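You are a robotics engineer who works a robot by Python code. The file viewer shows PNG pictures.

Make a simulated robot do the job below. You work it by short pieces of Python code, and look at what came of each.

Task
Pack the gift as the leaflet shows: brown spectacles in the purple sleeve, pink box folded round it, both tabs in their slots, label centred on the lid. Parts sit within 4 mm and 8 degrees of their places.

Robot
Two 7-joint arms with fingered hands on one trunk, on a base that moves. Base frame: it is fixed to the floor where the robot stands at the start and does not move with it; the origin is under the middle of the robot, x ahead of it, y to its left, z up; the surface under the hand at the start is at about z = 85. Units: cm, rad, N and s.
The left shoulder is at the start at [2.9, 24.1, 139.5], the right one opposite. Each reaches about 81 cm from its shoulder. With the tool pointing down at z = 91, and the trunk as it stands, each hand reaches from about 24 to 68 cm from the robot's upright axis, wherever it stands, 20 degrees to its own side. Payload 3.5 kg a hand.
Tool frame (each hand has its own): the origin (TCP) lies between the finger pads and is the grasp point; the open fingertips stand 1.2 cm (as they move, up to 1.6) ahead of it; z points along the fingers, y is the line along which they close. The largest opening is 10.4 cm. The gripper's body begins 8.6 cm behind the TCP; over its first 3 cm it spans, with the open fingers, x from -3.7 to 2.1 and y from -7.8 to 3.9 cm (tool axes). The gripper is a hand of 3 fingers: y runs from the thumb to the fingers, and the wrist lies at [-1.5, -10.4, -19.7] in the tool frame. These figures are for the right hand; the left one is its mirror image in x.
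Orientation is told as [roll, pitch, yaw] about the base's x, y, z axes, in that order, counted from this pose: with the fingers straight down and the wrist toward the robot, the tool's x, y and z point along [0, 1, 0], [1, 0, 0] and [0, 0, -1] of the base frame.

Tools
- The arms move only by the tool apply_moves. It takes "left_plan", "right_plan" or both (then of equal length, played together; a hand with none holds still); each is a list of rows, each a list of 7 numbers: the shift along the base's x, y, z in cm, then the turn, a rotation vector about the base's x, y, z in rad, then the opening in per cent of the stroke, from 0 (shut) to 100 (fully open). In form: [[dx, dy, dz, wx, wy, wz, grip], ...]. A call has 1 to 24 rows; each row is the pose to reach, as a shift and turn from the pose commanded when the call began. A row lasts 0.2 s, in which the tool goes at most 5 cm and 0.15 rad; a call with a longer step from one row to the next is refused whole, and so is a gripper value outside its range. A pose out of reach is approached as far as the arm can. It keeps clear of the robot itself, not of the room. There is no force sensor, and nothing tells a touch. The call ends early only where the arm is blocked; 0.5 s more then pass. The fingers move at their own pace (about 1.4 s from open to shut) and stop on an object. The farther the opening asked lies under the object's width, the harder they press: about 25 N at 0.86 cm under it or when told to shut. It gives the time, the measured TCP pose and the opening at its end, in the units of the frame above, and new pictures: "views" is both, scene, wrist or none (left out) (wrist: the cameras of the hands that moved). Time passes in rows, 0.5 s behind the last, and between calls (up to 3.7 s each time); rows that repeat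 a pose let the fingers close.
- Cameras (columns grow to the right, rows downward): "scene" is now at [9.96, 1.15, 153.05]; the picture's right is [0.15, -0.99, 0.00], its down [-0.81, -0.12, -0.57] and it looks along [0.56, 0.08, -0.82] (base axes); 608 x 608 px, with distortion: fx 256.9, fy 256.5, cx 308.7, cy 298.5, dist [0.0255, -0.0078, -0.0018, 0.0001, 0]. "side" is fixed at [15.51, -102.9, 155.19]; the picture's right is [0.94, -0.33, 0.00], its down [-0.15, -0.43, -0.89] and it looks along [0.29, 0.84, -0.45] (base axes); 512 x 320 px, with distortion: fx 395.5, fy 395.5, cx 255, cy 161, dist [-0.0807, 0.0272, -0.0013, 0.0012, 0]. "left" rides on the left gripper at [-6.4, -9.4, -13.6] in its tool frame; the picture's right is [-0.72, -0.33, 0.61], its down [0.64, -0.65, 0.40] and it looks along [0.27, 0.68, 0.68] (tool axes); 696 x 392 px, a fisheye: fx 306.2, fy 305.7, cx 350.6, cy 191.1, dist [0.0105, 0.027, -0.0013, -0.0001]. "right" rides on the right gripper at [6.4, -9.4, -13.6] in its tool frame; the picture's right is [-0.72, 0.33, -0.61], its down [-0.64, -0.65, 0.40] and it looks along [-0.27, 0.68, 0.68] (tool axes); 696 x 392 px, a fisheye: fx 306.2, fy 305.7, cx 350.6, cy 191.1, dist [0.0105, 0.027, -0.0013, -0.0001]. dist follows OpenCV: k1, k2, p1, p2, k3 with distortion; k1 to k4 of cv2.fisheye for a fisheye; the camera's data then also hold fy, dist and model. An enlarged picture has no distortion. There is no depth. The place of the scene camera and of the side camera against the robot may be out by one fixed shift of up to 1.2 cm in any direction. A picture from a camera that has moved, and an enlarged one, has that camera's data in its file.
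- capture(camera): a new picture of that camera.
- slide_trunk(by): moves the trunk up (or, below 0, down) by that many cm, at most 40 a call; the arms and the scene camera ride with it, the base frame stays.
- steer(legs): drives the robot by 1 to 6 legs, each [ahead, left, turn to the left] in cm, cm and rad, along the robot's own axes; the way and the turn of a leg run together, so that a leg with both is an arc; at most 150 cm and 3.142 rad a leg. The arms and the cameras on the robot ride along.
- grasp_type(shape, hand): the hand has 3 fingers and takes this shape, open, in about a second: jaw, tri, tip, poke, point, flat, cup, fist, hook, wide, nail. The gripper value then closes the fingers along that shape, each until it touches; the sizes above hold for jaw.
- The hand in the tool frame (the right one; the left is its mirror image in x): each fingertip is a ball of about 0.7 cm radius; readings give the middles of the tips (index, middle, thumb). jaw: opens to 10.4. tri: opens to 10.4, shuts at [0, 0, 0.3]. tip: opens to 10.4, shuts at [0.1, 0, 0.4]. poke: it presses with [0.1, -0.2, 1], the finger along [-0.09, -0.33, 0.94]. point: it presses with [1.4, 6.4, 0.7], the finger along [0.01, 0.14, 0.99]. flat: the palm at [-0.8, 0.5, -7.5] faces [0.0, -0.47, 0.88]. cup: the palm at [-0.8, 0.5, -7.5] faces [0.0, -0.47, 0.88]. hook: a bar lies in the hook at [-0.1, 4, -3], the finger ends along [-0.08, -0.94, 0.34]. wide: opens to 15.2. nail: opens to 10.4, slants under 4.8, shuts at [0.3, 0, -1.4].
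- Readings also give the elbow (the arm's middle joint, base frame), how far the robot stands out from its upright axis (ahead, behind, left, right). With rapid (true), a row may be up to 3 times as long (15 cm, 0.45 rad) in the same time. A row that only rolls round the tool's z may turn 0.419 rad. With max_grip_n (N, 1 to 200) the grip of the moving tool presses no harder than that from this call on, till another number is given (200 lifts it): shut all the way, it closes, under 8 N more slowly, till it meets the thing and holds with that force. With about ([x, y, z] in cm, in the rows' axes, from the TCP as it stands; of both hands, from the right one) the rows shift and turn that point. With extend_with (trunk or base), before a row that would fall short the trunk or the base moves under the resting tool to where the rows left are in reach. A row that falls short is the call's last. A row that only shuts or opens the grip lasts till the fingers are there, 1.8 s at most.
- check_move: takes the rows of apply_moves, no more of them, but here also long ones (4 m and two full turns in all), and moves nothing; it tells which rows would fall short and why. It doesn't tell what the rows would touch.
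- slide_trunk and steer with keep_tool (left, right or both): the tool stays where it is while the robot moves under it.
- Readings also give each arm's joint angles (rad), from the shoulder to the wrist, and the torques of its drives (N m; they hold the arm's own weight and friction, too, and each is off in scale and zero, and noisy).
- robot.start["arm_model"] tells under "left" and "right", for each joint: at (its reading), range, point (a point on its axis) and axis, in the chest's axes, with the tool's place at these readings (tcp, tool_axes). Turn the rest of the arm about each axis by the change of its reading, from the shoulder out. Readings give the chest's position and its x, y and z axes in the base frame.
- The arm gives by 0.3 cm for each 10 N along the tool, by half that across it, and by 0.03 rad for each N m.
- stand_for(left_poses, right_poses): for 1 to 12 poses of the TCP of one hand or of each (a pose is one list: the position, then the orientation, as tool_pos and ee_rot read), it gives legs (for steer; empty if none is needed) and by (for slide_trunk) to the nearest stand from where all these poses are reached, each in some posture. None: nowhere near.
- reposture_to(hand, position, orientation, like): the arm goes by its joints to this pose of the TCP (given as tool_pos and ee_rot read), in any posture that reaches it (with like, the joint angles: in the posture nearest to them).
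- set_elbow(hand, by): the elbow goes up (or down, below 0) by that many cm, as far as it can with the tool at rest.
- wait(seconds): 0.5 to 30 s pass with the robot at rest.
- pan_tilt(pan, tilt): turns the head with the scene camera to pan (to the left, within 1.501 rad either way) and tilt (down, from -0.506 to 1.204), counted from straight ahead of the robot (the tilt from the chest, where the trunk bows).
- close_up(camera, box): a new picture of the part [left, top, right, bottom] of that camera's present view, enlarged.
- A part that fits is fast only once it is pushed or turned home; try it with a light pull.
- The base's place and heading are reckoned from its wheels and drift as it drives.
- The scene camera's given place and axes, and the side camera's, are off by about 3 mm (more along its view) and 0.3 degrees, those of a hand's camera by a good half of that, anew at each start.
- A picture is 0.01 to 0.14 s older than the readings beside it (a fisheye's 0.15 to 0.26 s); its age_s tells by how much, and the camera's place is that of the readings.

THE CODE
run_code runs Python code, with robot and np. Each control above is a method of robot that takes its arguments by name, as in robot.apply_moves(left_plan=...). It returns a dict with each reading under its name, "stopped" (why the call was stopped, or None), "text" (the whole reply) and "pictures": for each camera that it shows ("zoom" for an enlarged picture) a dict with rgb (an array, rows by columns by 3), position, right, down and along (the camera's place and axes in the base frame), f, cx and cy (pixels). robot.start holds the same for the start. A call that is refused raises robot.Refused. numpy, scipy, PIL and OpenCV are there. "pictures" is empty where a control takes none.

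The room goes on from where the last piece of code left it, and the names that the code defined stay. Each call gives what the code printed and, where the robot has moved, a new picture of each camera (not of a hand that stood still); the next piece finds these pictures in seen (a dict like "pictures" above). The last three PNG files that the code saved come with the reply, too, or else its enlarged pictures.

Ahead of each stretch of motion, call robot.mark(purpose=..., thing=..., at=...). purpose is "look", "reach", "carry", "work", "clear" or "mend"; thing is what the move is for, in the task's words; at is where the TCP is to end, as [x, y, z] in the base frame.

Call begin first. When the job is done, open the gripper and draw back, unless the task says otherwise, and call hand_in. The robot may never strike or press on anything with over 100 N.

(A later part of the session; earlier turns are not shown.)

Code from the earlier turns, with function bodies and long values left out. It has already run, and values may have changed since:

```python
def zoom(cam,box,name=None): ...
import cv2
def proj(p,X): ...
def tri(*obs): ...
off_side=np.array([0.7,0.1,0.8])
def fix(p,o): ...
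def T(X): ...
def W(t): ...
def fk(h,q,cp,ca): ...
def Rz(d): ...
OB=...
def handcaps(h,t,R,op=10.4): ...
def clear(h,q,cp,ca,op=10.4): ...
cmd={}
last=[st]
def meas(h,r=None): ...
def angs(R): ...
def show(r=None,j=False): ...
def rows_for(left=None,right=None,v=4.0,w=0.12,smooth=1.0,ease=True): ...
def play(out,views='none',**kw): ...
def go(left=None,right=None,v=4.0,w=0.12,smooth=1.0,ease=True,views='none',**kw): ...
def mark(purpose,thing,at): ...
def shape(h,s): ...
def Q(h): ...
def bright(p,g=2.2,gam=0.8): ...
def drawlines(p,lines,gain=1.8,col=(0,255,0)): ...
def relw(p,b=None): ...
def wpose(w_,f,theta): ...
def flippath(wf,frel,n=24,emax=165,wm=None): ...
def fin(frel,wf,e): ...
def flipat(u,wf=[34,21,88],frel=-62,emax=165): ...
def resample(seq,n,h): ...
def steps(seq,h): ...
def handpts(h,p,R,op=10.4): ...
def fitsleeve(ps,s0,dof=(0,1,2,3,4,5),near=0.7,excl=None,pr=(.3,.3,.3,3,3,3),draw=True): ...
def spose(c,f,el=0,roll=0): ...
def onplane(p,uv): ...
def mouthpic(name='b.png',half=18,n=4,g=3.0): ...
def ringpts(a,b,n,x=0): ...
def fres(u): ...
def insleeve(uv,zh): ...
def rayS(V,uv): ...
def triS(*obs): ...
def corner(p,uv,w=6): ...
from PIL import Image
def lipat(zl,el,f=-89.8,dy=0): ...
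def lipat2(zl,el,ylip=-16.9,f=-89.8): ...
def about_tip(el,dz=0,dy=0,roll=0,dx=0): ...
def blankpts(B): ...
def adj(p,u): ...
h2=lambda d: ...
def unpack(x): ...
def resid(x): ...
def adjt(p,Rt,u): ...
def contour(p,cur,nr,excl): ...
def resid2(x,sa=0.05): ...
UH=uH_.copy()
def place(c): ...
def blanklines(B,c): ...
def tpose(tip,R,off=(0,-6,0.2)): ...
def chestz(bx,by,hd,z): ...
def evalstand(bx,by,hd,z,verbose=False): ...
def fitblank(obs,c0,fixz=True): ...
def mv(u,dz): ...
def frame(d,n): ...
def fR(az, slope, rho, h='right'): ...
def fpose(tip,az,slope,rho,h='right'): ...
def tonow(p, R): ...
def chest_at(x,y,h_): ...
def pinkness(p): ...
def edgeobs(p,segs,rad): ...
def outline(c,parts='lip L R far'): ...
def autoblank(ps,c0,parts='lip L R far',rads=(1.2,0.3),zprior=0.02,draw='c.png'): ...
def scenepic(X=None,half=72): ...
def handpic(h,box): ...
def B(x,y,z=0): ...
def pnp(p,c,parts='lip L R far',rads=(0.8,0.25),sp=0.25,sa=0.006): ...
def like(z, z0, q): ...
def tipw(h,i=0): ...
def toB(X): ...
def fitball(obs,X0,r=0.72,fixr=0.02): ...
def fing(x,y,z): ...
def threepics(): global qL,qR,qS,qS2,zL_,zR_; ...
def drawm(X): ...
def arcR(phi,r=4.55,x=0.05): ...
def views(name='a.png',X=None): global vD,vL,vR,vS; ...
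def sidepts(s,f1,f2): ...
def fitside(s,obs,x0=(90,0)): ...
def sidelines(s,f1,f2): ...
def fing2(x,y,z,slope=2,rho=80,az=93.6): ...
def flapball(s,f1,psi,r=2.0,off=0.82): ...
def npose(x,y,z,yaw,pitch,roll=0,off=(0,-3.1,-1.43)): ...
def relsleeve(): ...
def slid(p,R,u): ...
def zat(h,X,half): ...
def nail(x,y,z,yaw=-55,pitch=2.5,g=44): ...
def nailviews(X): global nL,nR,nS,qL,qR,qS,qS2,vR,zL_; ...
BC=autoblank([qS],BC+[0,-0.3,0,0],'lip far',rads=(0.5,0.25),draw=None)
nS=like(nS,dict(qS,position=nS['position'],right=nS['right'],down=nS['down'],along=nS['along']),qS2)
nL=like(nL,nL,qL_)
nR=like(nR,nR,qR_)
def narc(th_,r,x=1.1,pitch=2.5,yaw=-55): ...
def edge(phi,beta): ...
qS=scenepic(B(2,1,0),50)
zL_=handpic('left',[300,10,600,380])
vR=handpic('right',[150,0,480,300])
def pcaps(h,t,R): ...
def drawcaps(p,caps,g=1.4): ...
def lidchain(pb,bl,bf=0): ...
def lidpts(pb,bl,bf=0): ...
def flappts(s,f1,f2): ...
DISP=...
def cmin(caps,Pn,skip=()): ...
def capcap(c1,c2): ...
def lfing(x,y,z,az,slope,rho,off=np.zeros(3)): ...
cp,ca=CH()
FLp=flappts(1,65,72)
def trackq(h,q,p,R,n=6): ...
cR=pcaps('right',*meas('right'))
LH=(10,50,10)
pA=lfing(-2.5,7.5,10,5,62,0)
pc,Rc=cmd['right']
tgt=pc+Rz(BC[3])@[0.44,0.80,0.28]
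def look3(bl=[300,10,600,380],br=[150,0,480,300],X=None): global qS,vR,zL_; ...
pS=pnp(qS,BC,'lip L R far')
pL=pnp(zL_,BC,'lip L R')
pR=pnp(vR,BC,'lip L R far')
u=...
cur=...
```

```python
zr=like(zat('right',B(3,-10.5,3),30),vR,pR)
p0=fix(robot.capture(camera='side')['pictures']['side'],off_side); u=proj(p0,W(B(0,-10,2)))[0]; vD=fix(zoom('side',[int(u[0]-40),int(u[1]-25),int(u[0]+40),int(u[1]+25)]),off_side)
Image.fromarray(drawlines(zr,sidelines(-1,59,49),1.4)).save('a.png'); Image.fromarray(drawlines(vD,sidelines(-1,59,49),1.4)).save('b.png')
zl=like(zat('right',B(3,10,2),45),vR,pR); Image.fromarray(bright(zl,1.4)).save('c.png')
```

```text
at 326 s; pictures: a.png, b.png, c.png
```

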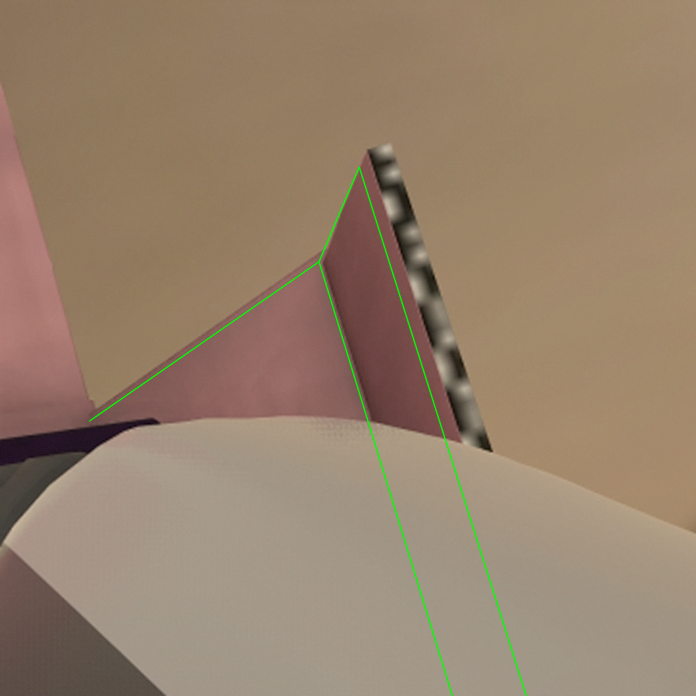

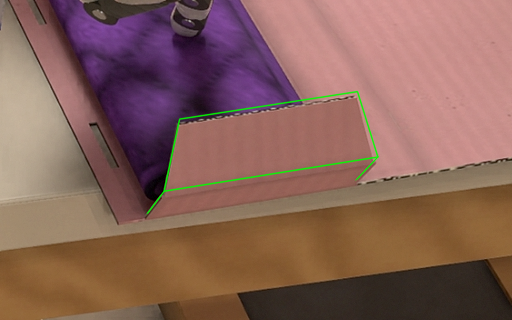

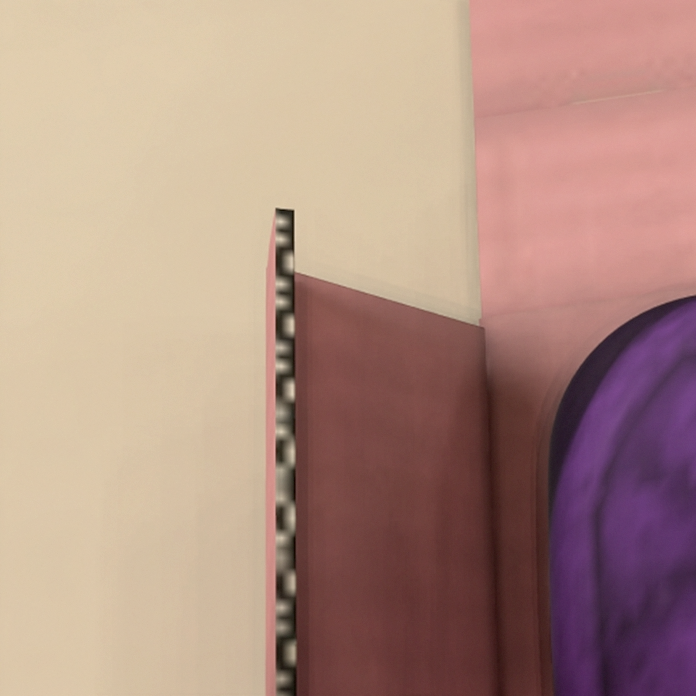

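```python
LO=(5,72,0)
for y in(12.6,9.4):
    p,R,_=lfing(-1,y,2.35,*LO); c=pcaps('left',p,R); q,e,mg,pts,tn=trackq('left',Q('left'),p,R)
    print(capcap(c,pcaps('right',*meas('right'))),cmin(c,DISP),cmin(c,OB['gift']),cmin(c,OB['cone']),'ik %.2f marg %.2f'%(e,mg),pts[5].round(0),pts[3].round(0),clear('left',q,cp,ca,0),cmin([('f',pts[3],pts[5],6.5)],OB['cone']),cmin([('w',pts[5],pts[5],7.5)],OB['gift']))
for y in(0,-1):
    p,R,_=lfing(-4.9,y,0.7,*LO); c=pcaps('left',p,R); q,e,mg,pts,tn=trackq('left',Q('left'),p,R)
    print('lip',cmin(c,DISP),cmin(c,flappts(1,66,62)),'ik %.2f marg %.2f'%(e,mg),[(a,cmin(c,lidpts(a*.53,a*.47))[0]) for a in(120,130,135,140)])
```

```text
(np.float64(11.2), 'index2', 'th2') (np.float64(7.0), 'index2') (np.float64(10.9), 'th3') (np.float64(5.0), 'wrist') ik 0.00 marg 1.07 [ 58.  12. 109.] [ 33.  23. 117.] (np.float64(1.6), 'fore', 'cone') (np.float64(0.6), 'f') (np.float64(11.6), 'w')
(np.float64(8.0), 'index2', 'th2') (np.float64(5.9), 'index2') (np.float64(13.3), 'th3') (np.float64(8.1), 'wrist') ik 0.00 marg 1.04 [ 58.   8. 109.] [ 34.  21. 117.] (np.float64(3.8), 'ftip', 'table') (np.float64(2.9), 'f') (np.float64(12.3), 'w')
lip (np.float64(0.9), 'th3') (np.float64(2.4), 'th3') ik 0.00 marg 0.93 [(120, np.float64(4.7)), (130, np.float64(2.4)), (135, np.float64(1.3)), (140, np.float64(0.3))]
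lip (np.float64(1.0), 'th3') (np.float64(2.8), 'th3') ik 0.00 marg 0.90 [(120, np.float64(4.7)), (130, np.float64(2.4)), (135, np.float64(1.3)), (140, np.float64(0.3))]
at 326 s; pictures: none, as the robot has not moved
```

```python
for o in[(5,72,0),(25,68,0),(25,68,-15),(40,68,10),(5,72,-20)]:
    p,R,_=lfing(-1,12.7,2.35,*o); c=pcaps('left',p,R); q,e,mg,pts,tn=trackq('left',Q('left'),p,R)
    print(o,angs(R).round(0),*cmin(c,DISP),*cmin(c,FLp),*cmin(c,OB['table']),'ik %.2f marg %.2f'%(e,mg),pts[5].round(0),pts[3].round(0),cmin([('f',pts[3],pts[5],6.5)],OB['cone'])[0],'turn',tn.round())
q=Q('left'); pts=fk('left',q,cp,ca)[2]; print('now',pts[5],pts[3],cmin([('f',pts[3],pts[5],6.5)],OB['cone']))
```

```text
(5, 72, 0) [-82.  -8.  19.] 7.1 index2 0.9 index 3.0 index ik 0.00 marg 1.07 [ 58.  12. 109.] [ 33.  23. 117.] 0.5 turn 10.0
(25, 68, 0) [-62.  -7.  23.] 6.3 index2 0.8 index 3.0 index ik 0.00 marg 0.87 [ 52.   8. 109.] [ 31.  25. 116.] 4.6 turn 21.0
(25, 68, -15) [-48.  -2.  22.] 6.1 palm 0.9 index 3.0 index ik 0.00 marg 0.75 [ 49.   7. 107.] [ 28.  25. 114.] 6.5 turn 35.0
(40, 68, 10) [-56. -11.  23.] 6.3 index2 0.8 index 3.0 index ik 0.00 marg 0.83 [ 52.   6. 110.] [ 31.  24. 116.] 6.3 turn 27.0
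(5, 72, -20) [-64.  -2.  17.] 7.1 index2 0.9 index 3.0 index ik 0.00 marg 0.96 [ 53.  11. 107.] [ 30.  25. 116.] 1.8 turn 23.0
now [ 52.51   6.25 115.65] [ 31.84  24.72 119.6 ] (np.float64(7.5), 'f')
at 326 s; pictures: none, as the robot has not moved
```

```python
LW=(25,68,0)
mark('reach','left side wall',lfing(-1,12.7,2.35,*LW)[0])
shape('left','point')
pc,Rc=cmd['right']; pr_=(pc+[0,0,-0.4],Rc,100)
r=go(left=[lfing(-1.5,12.0,7.5,17,66,0),lfing(-1,12.9,4.5,*LW),lfing(-1,12.7,2.4,*LW)],right=[(pc,Rc,100),(pc+[0,0,-0.1],Rc,100),pr_],v=2.5,smooth=0.7)
mark('work','left side wall',lfing(-1,10.0,2.4,*LW)[0])
r=go(left=[lfing(-1,10.0,2.4,*LW)],v=0.8)
nailviews(B(-1,9,2)); print(toB(tipw('left')),last[0]['left_fingertips'])
```

```text
left point 0.0 [[-1.34, 6.38, 0.01], [0.99, -0.7, -5.51], [-1.92, 3.38, -2.85]] None
t 329.8 stopped None base [ 10.6  -22.55] 7.9 chest z 126.67
  left [61.19  4.54 88.68] [-62.16  -7.39  22.86] w 9.59 err [ 0.04  0.25 -0.03] 0.004 elb [ 30.88  24.66 116.97]
  right [ 58.61 -14.35  90.79] [-28.41 -27.1   30.37] w 9.6 err [0.18 0.13 0.76] 0.031 elb [ 39.78 -48.38 104.65]
t 331.5 stopped None base [ 10.6  -22.55] 7.9 chest z 126.6
  left [61.14  1.84 88.79] [-62.22  -7.51  22.86] w 9.59 err [-0.13  0.25  0.08] 0.005 elb [ 31.77  23.44 116.18]
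  right [ 58.56 -14.34  90.79] [-28.41 -27.1   30.37] w 0.0 err [0.13 0.14 0.76] 0.031 elb [ 39.78 -48.38 104.65]
pnp n 70 shift [-0.1  -0.    0.01] rot deg [-0.02 -0.06 -0.03] med 0.09 mm
pnp n 68 shift [0.1  0.14 0.07] rot deg [0.06 0.03 0.  ] med 0.12 mm
pnp n 55 shift [0.03 0.18 0.13] rot deg [ 0.14 -0.04 -0.06] med 0.05 mm
[-1.18 10.43  2.55] [[-1.32, 6.11, -0.03], [1.07, -0.63, -5.8], [-1.65, 3.2, -2.64]]
at 332 s; pictures: scene, left, side, a.png, b.png, c.png
```

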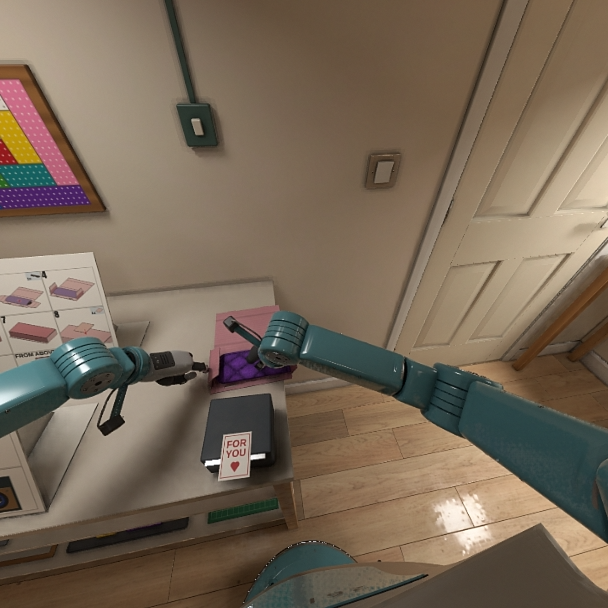

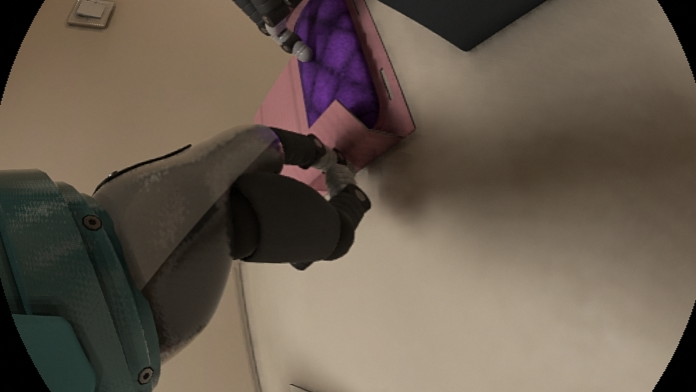

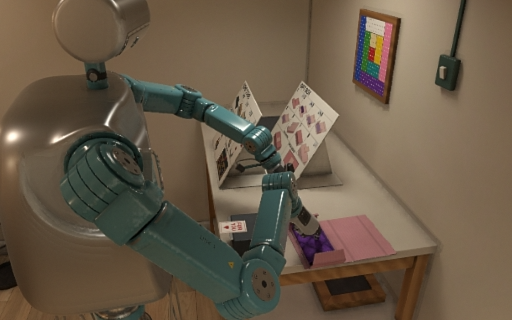

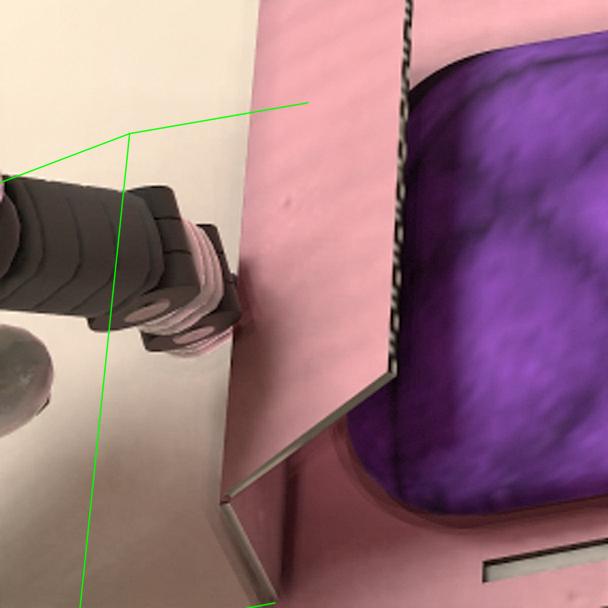

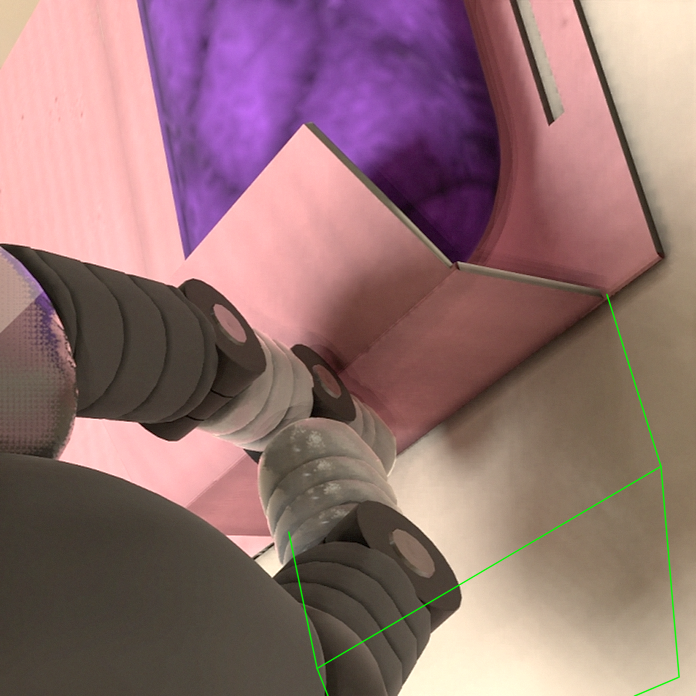

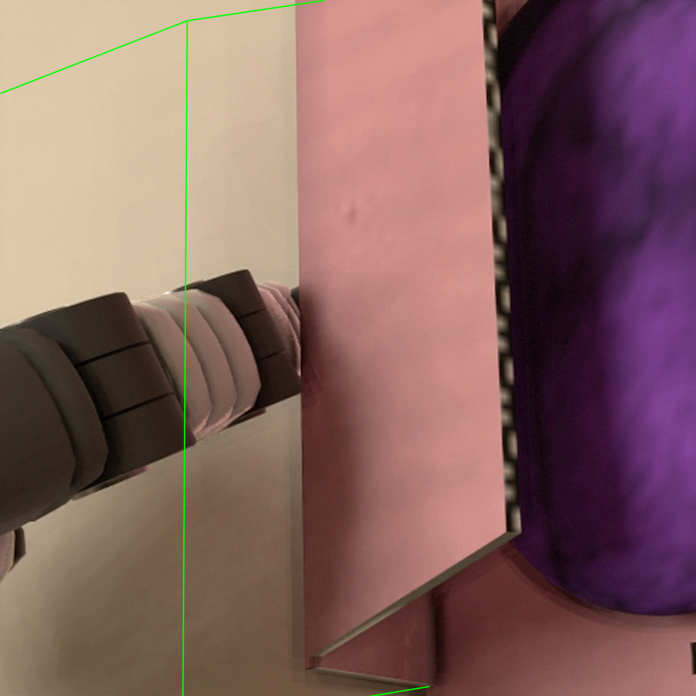

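```python
u=fitside(1,[(nS,{'2f':(393,372),'1f':(225,499)},1),(nL,{'2f':(310,124),'1f':(456,265)},1),(nR,{'2f':(514,531),'1f':(314,662)},1)],(90,60))
print({k:toB(v) for k,v in sidepts(1,*u).items()}); show(j=True)
```

```text
wall 90.7 flap 61.4 res px 6.3
{'0f': array([-4.68,  9.72, -0.09]), '0b': array([ 4.68,  9.72, -0.09]), '1f': array([-4.68,  9.69,  2.85]), '1b': array([4.68, 9.69, 2.85]), '2f': array([-3.88,  7.06,  4.25]), '2b': array([3.88, 7.06, 4.25])}
t 331.5 stopped None base [ 10.6  -22.55] 7.9 chest z 126.6
  left [61.14  1.84 88.79] [-62.22  -7.51  22.86] w 9.59 err [-0.13  0.25  0.08] 0.005 elb [ 31.77  23.44 116.18]
     q [ 1.2   0.75 -1.53  1.67  0.96 -0.74 -0.29] tq [12.71  0.5   6.69  2.19 -0.05  0.71  0.09] tips [[-1.32, 6.11, -0.03], [1.07, -0.63, -5.8], [-1.65, 3.2, -2.64]]
  right [ 58.56 -14.34  90.79] [-28.41 -27.1   30.37] w 0.0 err [0.13 0.14 0.76] 0.031 elb [ 39.78 -48.38 104.65]
     q [ 0.78  0.27 -1.01  1.71  0.46 -1.45  1.96] tq [ 5.92 -0.24  1.19  0.78  0.44 -0.38  0.01] tips [[1.37, 6.2, 0.12], [-1.04, -0.73, -5.68], [1.76, 3.06, -2.68]]
at 332 s; pictures: none, as the robot has not moved
```

```python
mark('work','left side wall',lfing(-1,8.75,2.25,*LW)[0])
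r=go(left=[lfing(-1,8.75,2.25,*LW)],v=0.4,smooth=0)
nailviews(B(-1,8,2)); print(toB(tipw('left')),last[0]['left_fingertips'])
```

```text
t 333.4 stopped None base [ 10.6  -22.55] 7.9 chest z 126.6
  left [61.32  0.6  88.55] [-62.16  -7.39  22.86] w 9.59 err [ 0.    0.26 -0.01] 0.004 elb [ 32.28  23.18 115.5 ]
  right [ 58.37 -14.42  90.7 ] [-28.3  -27.04  30.25] w 0.0 err [-0.06  0.06  0.67] 0.031 elb [ 39.78 -48.38 104.65]
pnp n 76 shift [-0.12  0.03  0.06] rot deg [-0.05 -0.05 -0.03] med 0.10 mm
pnp n 58 shift [-0.01  0.03 -0.05] rot deg [0.08 0.12 0.02] med 0.16 mm
pnp n 57 shift [0.04 0.2  0.17] rot deg [ 0.13 -0.   -0.03] med 0.07 mm
[-1.04  9.19  2.32] [[-1.32, 6.11, -0.03], [1.07, -0.63, -5.8], [-1.65, 3.2, -2.64]]
at 333 s; pictures: scene, left, side, a.png, b.png, c.png
```

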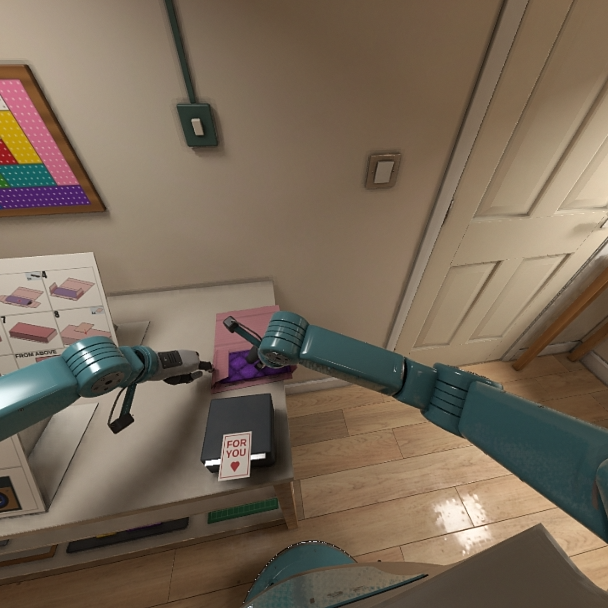

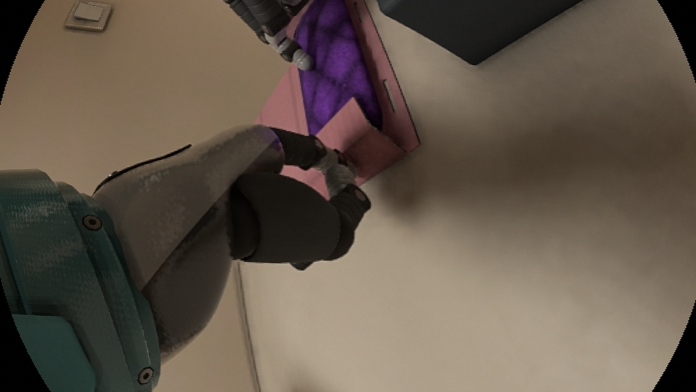

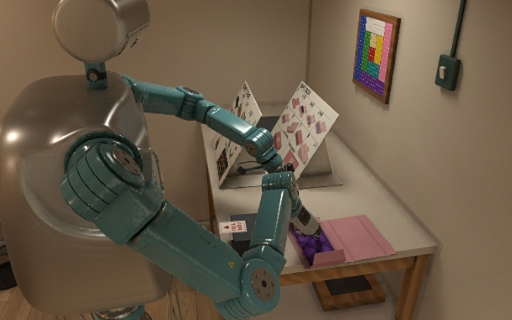

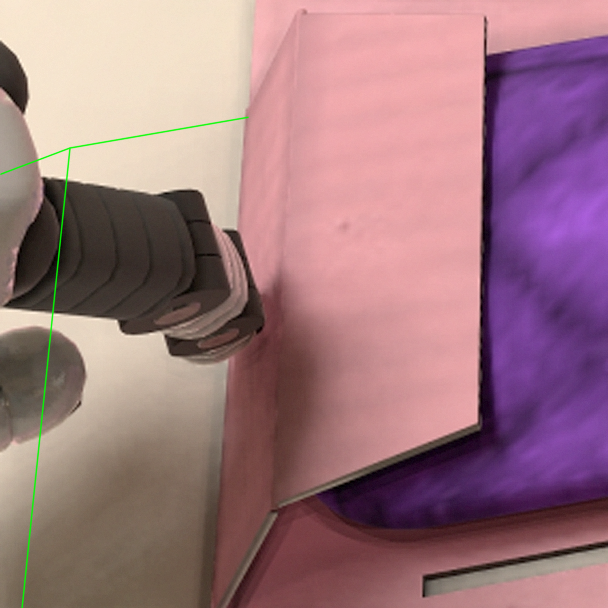

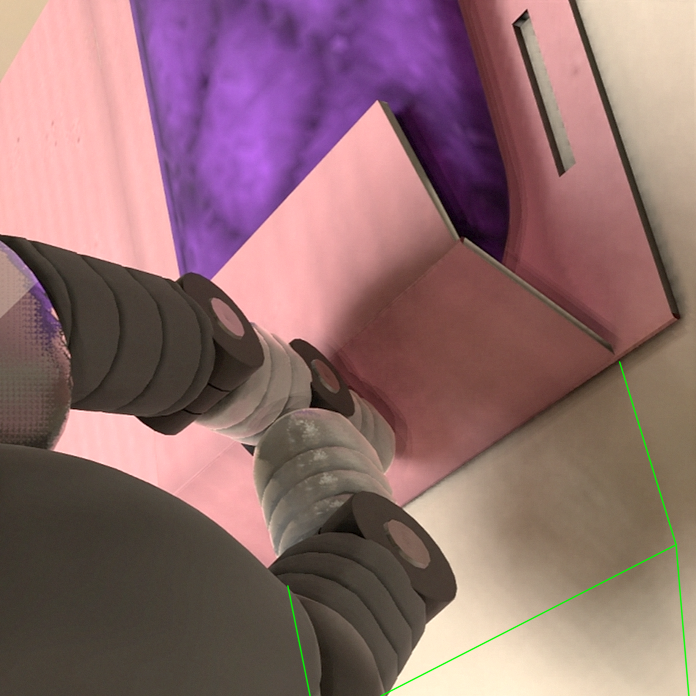

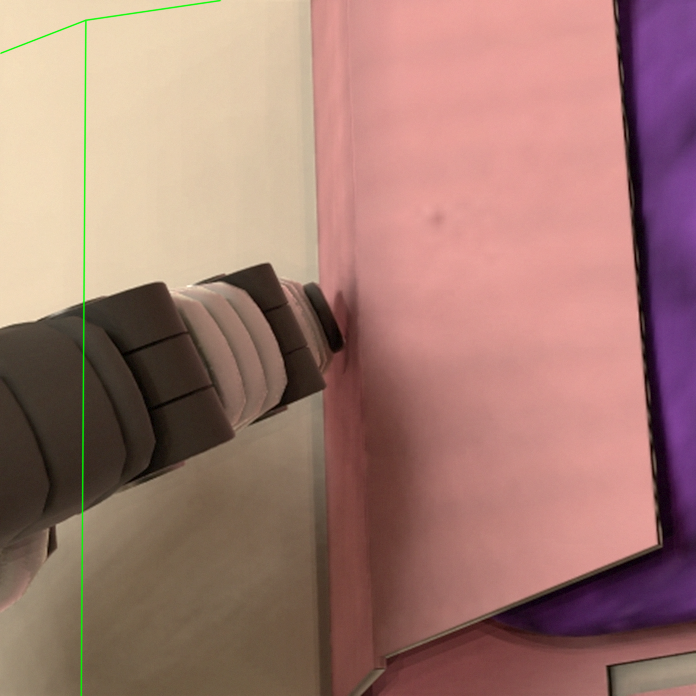

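```python
u=fitside(1,[(nS,{'2f':(480,427),'1f':(275,510),'2b':(485,16),'1b':(303,12)},1),(nL,{'2f':(383,101),'1f':(462,240)},1),(nR,{'2f':(660,545),'1f':(380,662)},1)],(110,60))
print({k:toB(v) for k,v in sidepts(1,*u).items()})
r=robot.wait(seconds=4.0); last[0]=r; show()
```

```text
wall 121.4 flap 56.2 res px 6.4
{'0f': array([-4.68,  9.72, -0.09]), '0b': array([ 4.68,  9.72, -0.09]), '1f': array([-4.68,  8.19,  2.42]), '1b': array([4.68, 8.19, 2.42]), '2f': array([-3.88,  5.21,  2.55]), '2b': array([3.88, 5.21, 2.55])}
t 337.4 stopped None base [ 10.6  -22.55] 7.9 chest z 126.6
  left [61.3   0.78 88.51] [-62.16  -7.68  22.98] w 0.02 err [-0.02  0.44 -0.05] 0.006 elb [ 32.28  23.18 115.5 ]
  right [ 58.39 -14.41  90.66] [-28.3  -27.16  30.25] w 9.57 err [-0.04  0.07  0.63] 0.029 elb [ 39.78 -48.38 104.65]
at 337 s; pictures: scene, right, left, side
```

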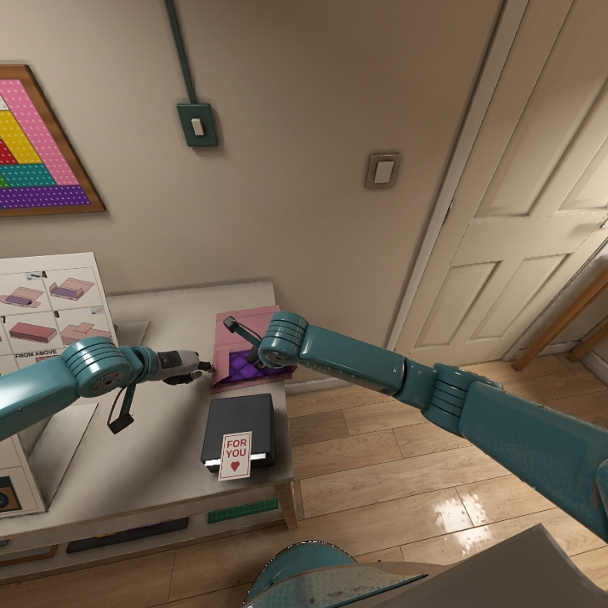

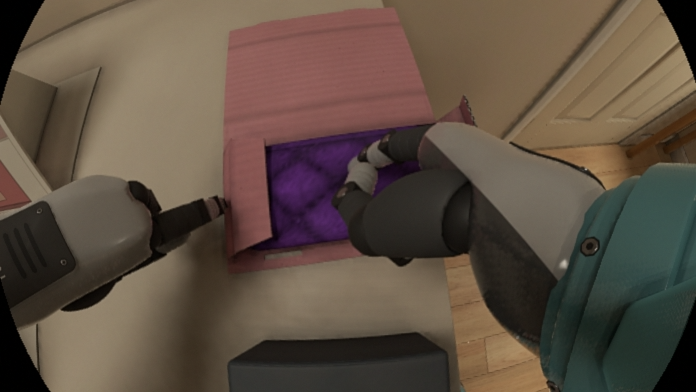

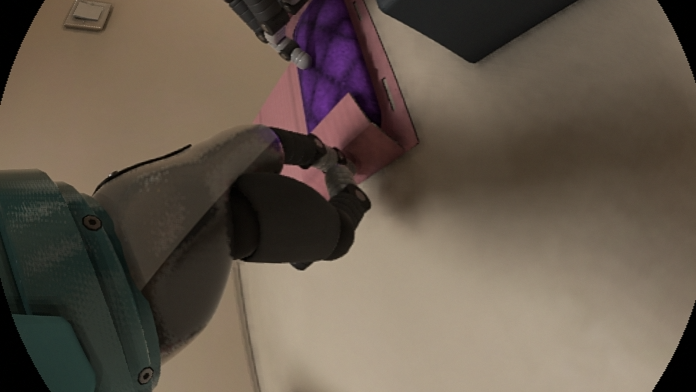

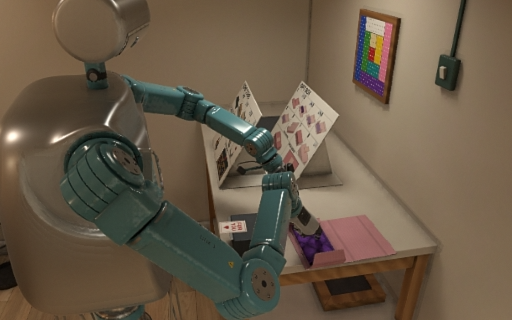

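```python
pB=lfing(-5.2,7.5,8.0,12,71,0)
print(capcap(pcaps('left',*pB[:2]),pcaps('right',*meas('right'))),cmin(pcaps('left',*pB[:2]),DISP))
mark('clear','left side wall',pB[0])
r=go(left=[lfing(-1.2,12.2,2.7,*LW),lfing(-3,12.2,7.0,22,69,0),pB],v=2.2,smooth=0.8)
look3(bl=[280,20,560,300])
```

```text
(np.float64(5.7), 'palm', 'cam') (np.float64(3.9), 'index')
t 339.4 stopped None base [ 10.6  -22.55] 7.9 chest z 126.6
  left [58.55 -0.71 94.18] [-75.4   -7.62  20.05] w 9.6 err [-0.1   0.12 -0.08] 0.005 elb [ 31.53  24.72 118.81]
  right [ 58.58 -14.47  90.71] [-28.18 -27.16  30.25] w 9.57 err [0.15 0.   0.68] 0.029 elb [ 39.78 -48.38 104.65]
at 339 s; pictures: scene, left, side, a.png, b.png, c.png
```

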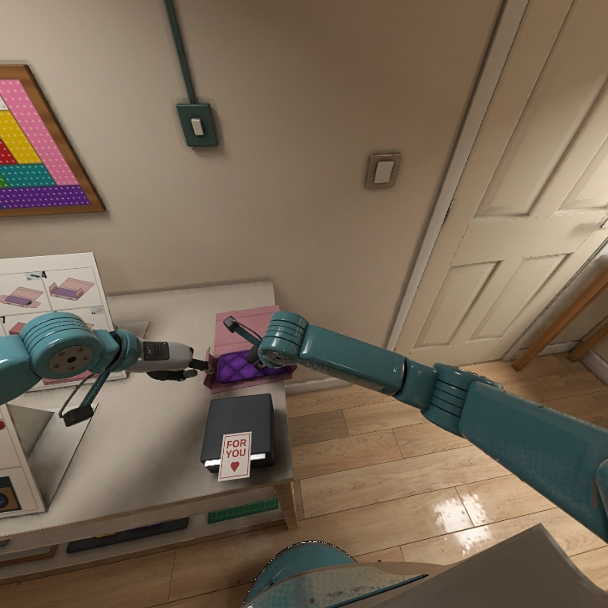

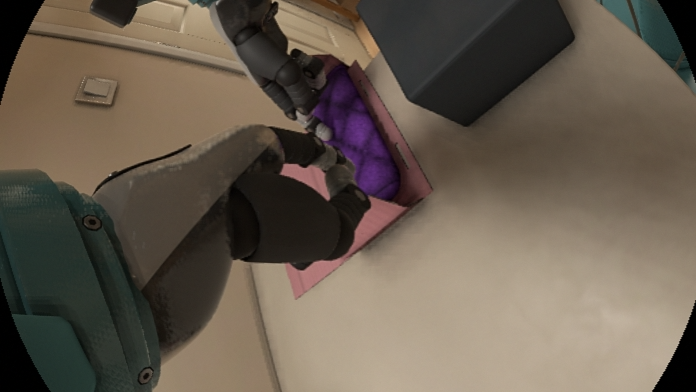

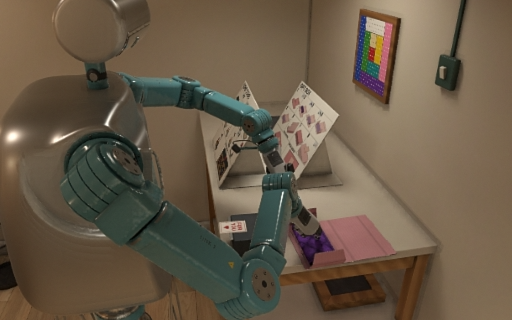

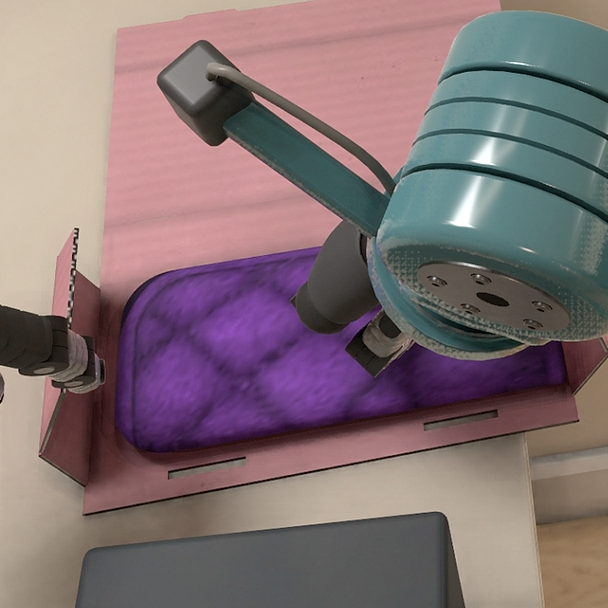

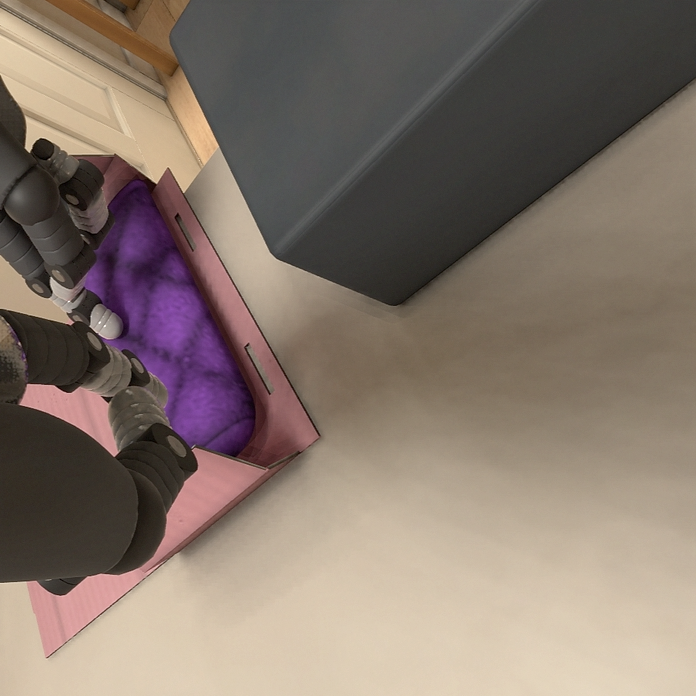

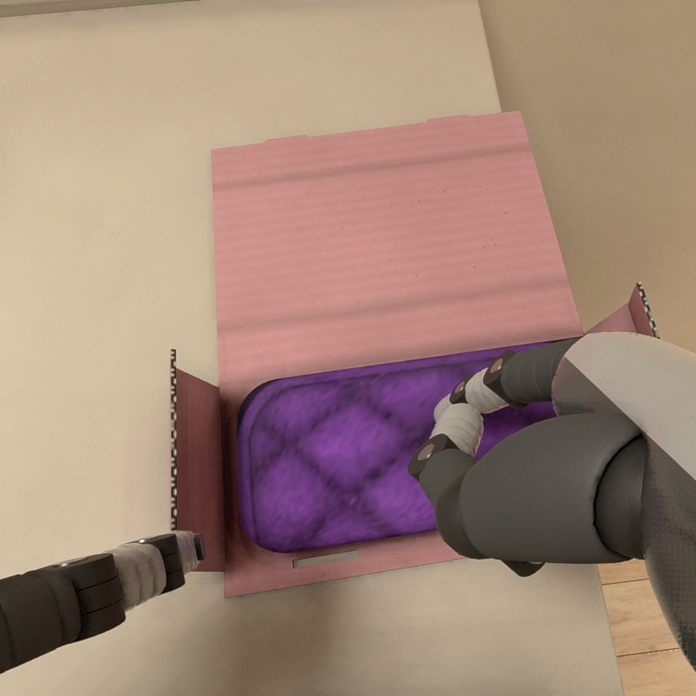

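```python
c1=autoblank([qS],BC,'lip L R far',draw=None)
pS=pnp(qS,BC,'lip L R far'); pL=pnp(zL_,BC,'lip L R'); pR=pnp(vR,BC,'lip L R far')
u=fitside(1,[(pS,{'2b':(76,229),'1f':(40,454)},1),(pL,{'2f':(194,446),'1f':(268,468)},1),(pR,{'2b':(173,350)},1)],(60,60))
print({k:toB(v) for k,v in sidepts(1,*u).items()})
cur=fitsleeve([pS,pL,pR],cur,dof=(0,1,5),near=0.8,excl=[[(285,200,608,392)],[(0,100,130,345),(100,340,240,470)],[(400,335,696,600)]],draw=False); relsleeve()
X=tipw('left'); print('kin tip',toB(X))
nS=like(scenepic(X,10),qS,pS); nL=like(zat('left',X,30),zL_,pL); nR=like(zat('right',X,25),vR,pR)
for p,n in zip((nS,nL,nR),'abc'): Image.fromarray(drawcaps(p,[('t',X,X,0.72)],1.7)).save(n+'.png')
```

```text
blank [ 64.48 -14.38  84.97   2.29] n [83] med res 0.10 mm
pnp n 85 shift [ 0.1  -0.05 -0.13] rot deg [-0.02  0.02  0.12] med 0.09 mm
pnp n 51 shift [ 0.17  0.18 -0.08] rot deg [0.09 0.18 0.27] med 0.25 mm
pnp n 125 shift [0.44 0.09 0.38] rot deg [0.23 0.63 0.03] med 0.16 mm
wall 71.8 flap 45.4 res px 1.8
{'0f': array([-4.68,  9.72, -0.09]), '0b': array([ 4.68,  9.72, -0.09]), '1f': array([-4.68, 10.64,  2.71]), '1b': array([ 4.68, 10.64,  2.71]), '2f': array([-3.88,  9.28,  5.36]), '2b': array([3.88, 9.28, 5.36])}
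sleeve centre [ 64.12 -14.97  86.15] mouth [ 64.32 -23.92  86.19] yaw -88.7 elev 0.3 roll 2.0 res 0.49 mm [142, 51, 90]
sleeve rel [-0.36 -0.54  1.19] yaw -1.2
kin tip [-5.3   7.6   7.97]
at 339 s; pictures: a.png, b.png, c.png
```

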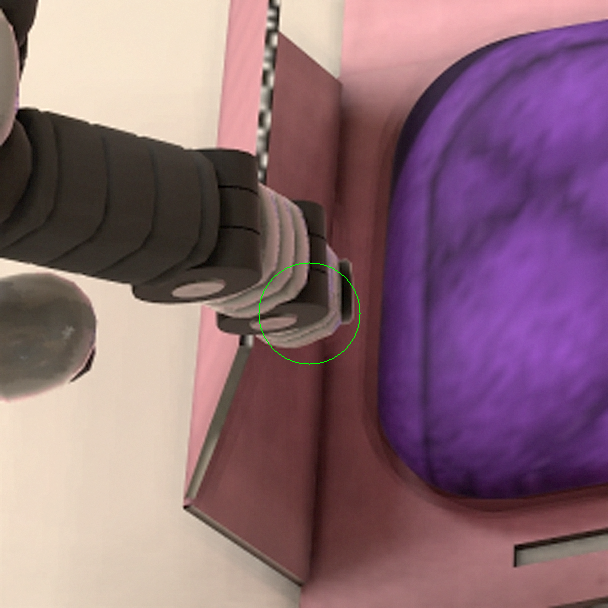

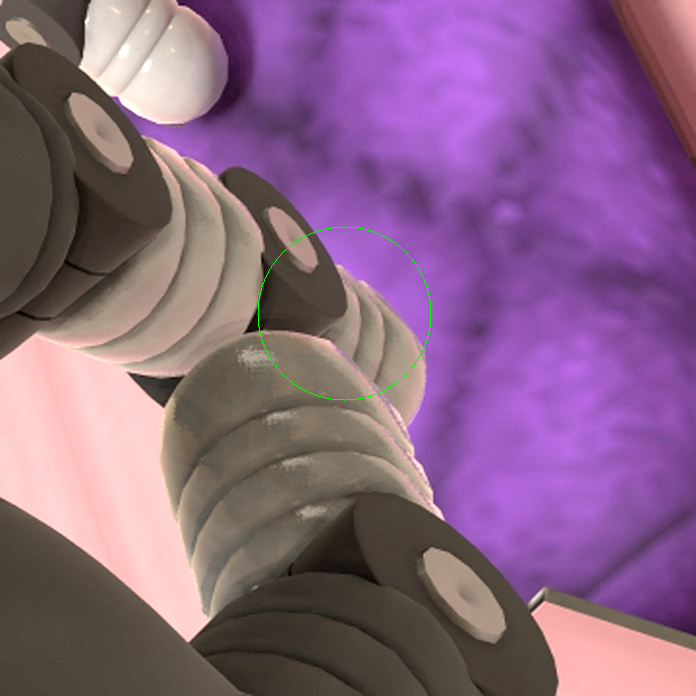

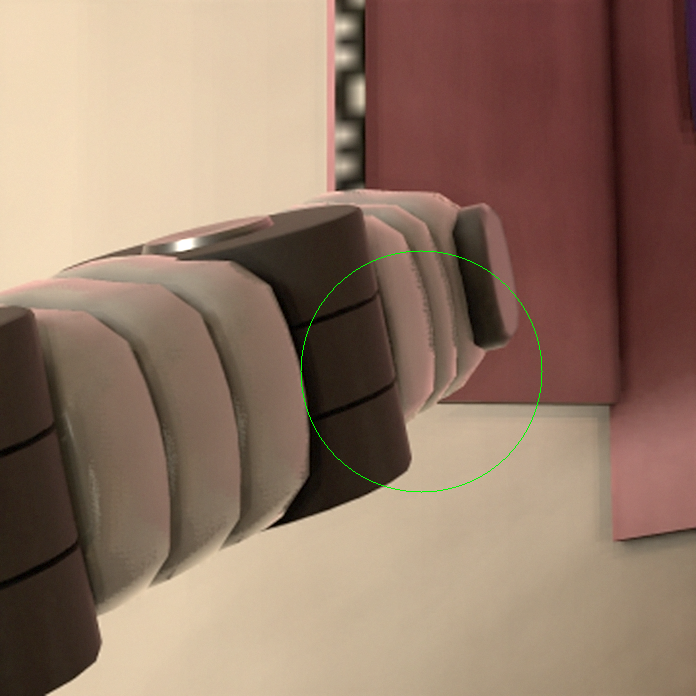

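```python
pr0=like(adjt(robot.capture(camera='right')['pictures']['right'],meas('right')[1],UH),vR,pR)
for a,b in[(117,45),(117,56),(117,61),(121,56),(113,61),(113,45)]:
    d=sidepts(1,a,b); print(a,b,{k:proj(pr0,W(d[k]))[0].round(0) for k in('2f','2b','1f','1b')})
d=sidepts(1,71.8,45.4); print({k:proj(pr0,W(d[k]))[0].round(0) for k in('2f','2b','1f','1b')}, proj(pr0,W(B(-5.84,9.72,0))))
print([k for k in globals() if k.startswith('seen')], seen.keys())
Image.fromarray(drawlines(pr0,sidelines(1,71.8,45.4),1.3)).save('a.png')
```

```text
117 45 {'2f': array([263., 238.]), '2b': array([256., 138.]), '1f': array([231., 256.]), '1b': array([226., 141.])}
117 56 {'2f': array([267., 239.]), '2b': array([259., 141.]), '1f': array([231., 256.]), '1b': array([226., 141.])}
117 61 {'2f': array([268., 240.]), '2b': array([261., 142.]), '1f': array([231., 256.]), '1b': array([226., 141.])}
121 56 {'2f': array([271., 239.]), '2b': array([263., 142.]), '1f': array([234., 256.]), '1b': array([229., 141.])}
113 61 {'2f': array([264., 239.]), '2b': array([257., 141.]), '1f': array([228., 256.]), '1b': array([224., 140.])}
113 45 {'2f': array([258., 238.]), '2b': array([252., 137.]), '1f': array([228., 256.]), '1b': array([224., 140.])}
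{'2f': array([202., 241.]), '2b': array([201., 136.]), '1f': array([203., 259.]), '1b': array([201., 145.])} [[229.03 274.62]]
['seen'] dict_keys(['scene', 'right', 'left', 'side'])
at 339 s; pictures: a.png
```

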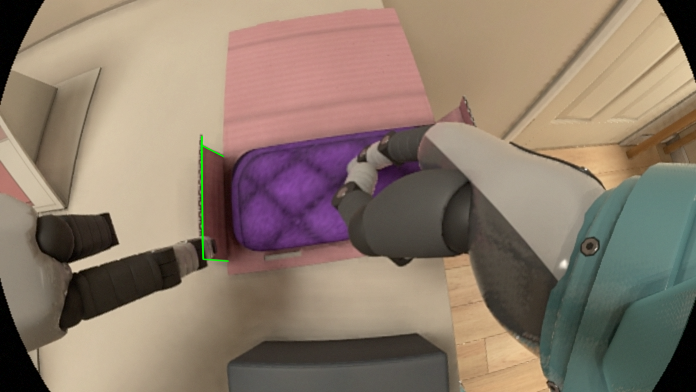

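```python
ps=dict(pr0); ps['rgb']=seen['right']['rgb']
im=Image.fromarray(bright(ps,1.6)).crop((200,120,300,280)).resize((600,960),Image.BICUBIC); im=np.array(im)
for (a,b),col in(((121,56),(0,255,0)),((124,45),(255,255,0))):
    for k,v in sidepts(1,a,b).items():
        u=(proj(ps,W(v))[0]-[200,120]+0.5)*6; cv2.circle(im,(int(u[0]),int(u[1])),3,col,-1)
Image.fromarray(im).save('a.png')
```

```text
at 339 s; pictures: a.png
```

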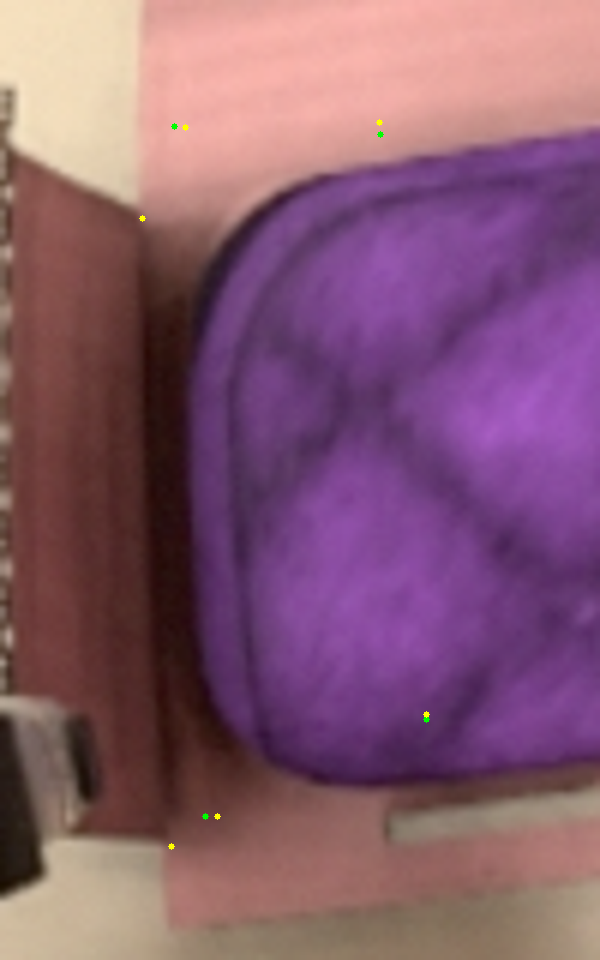

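```python
Xb,res=tri((nS,(300,298)),(nL,(345,370)),(nR,(392,306))); Xb=T(Xb); print('ball',toB(Xb),res,'real-kin',toB(Xb)-toB(X),'real-cmd',toB(Xb)-np.array([-5.2,7.5,8.0]))
az=91.75
print(flapball(-1,59,108,2.3),flapball(-1,80,140,1.9),flapball(-1,100,168,1.55),flapball(-1,107,178,1.45),flapball(-1,68,180,1.45))
pl=lfing(-5.45,0,0.7,*LO); cl=pcaps('left',*pl[:2]); print(cmin(cl,DISP),cmin(cl,flappts(1,72,45)))
for y,z in[(-2,3.3),(-6,7.5),(-12.5,7),(-12.2,4.9),(-7.4,3.5)]:
    p,R,_=fing2(0,y,z,55,40,az); c=pcaps('right',p,R); q,e,mg,pts,tn=trackq('right',Q('right'),p,R)
    print(y,z,capcap(c,cl),cmin(c,DISP),cmin(c,flappts(-1,59,49)),'%.2f %.2f'%(e,mg))
```

```text
ball [-4.87  7.84  7.77] [0.03 0.01 0.04] real-kin [ 0.43  0.23 -0.2 ] real-cmd [ 0.33  0.34 -0.23]
[-11.31   4.87] [-9.31  4.66] [-7.87  3.93] [-7.44  3.6 ] [-9.38  3.46]
(np.float64(0.4), 'th3') (np.float64(2.6), 'th3')
-2 3.3 (np.float64(-0.7), 'th3', 'palm') (np.float64(3.3), 'mid2') (np.float64(3.4), 'mid1') 0.00 0.56
-6 7.5 (np.float64(3.6), 'th2', 'palm') (np.float64(5.9), 'mid2') (np.float64(4.0), 'index') 0.00 0.46
-12.5 7 (np.float64(9.6), 'th2', 'palm') (np.float64(9.2), 'th2') (np.float64(2.0), 'index') 0.00 0.52
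-12.2 4.9 (np.float64(9.2), 'th2', 'palm') (np.float64(8.2), 'th2') (np.float64(0.9), 'index') 0.00 0.58
-7.4 3.5 (np.float64(4.5), 'th3', 'palm') (np.float64(4.8), 'mid2') (np.float64(0.4), 'mid1') 0.00 0.57
at 339 s; pictures: none, as the robot has not moved
```

```python
offL=Rz(BC[3])@np.array([-0.35,-0.28,0.22]); LO=(5,76,0)
def lf(x,y,z,o=None): return lfing(x,y,z,*(o or LO),off=offL)
def rf(x,y,z,sl=55,rho=40,a=None): return fing2(x,y,z,sl,rho,az if a is None else a)
pc,Rc=cmd['right']
WL=[(cmd['left'][0],cmd['left'][1],100),lf(-5.3,5.5,7.5,(8,74,0)),lf(-5.6,-1.0,4.6),lf(-5.65,-1.5,1.25)]
WR=[(pc+[0,0,1.5],Rc,100),rf(0,-7,7.8),rf(0,-12.2,7.4),rf(0,-12.5,5.2)]
o=rows_for(WL,WR,v=2.5,smooth=0.7)
print([capcap(pcaps('left',*a[:2]),pcaps('right',*b[:2]))[0] for a,b in zip(o['left'],o['right'])])
print([cmin(pcaps('left',*a[:2]),DISP)[0] for a in o['left']],[cmin(pcaps('right',*a[:2]),flappts(-1,59,49))[0] for a in o['right']],[cmin(pcaps('left',*a[:2]),flappts(1,72,45))[0] for a in o['left']])
mark('reach','right dust flap',WR[-1][0])
r=play(o); show()
look3(bl=[280,20,560,300],br=[100,20,420,340])
```

```text
[np.float64(6.0), np.float64(6.8), np.float64(7.7), np.float64(8.6), np.float64(8.8), np.float64(8.5), np.float64(8.2), np.float64(8.0), np.float64(7.9), np.float64(7.8)]
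[np.float64(3.9), np.float64(3.8), np.float64(3.5), np.float64(3.3), np.float64(2.9), np.float64(2.5), np.float64(2.0), np.float64(1.6), np.float64(1.1), np.float64(0.7)] [np.float64(3.3), np.float64(3.9), np.float64(4.1), np.float64(3.6), np.float64(2.5), np.float64(1.6), np.float64(1.4), np.float64(1.4), np.float64(1.4), np.float64(1.3)] [np.float64(2.7), np.float64(2.9), np.float64(3.4), np.float64(4.1), np.float64(5.2), np.float64(4.8), np.float64(4.9), np.float64(5.0), np.float64(4.3), np.float64(4.0)]
t 342.4 stopped None base [ 10.6  -22.55] 7.9 chest z 126.79
  left [59.01 -9.98 87.72] [-82.96  -7.85  14.78] w 9.6 err [-0.12  0.15  0.08] 0.002 elb [ 36.07  17.47 115.69]
  right [ 58.83 -24.96  92.53] [-28.41 -28.53  29.62] w 9.57 err [-0.1   0.19 -0.07] 0.003 elb [ 37.82 -57.26 105.86]
at 342 s; pictures: scene, right, left, side, a.png, b.png, c.png
```

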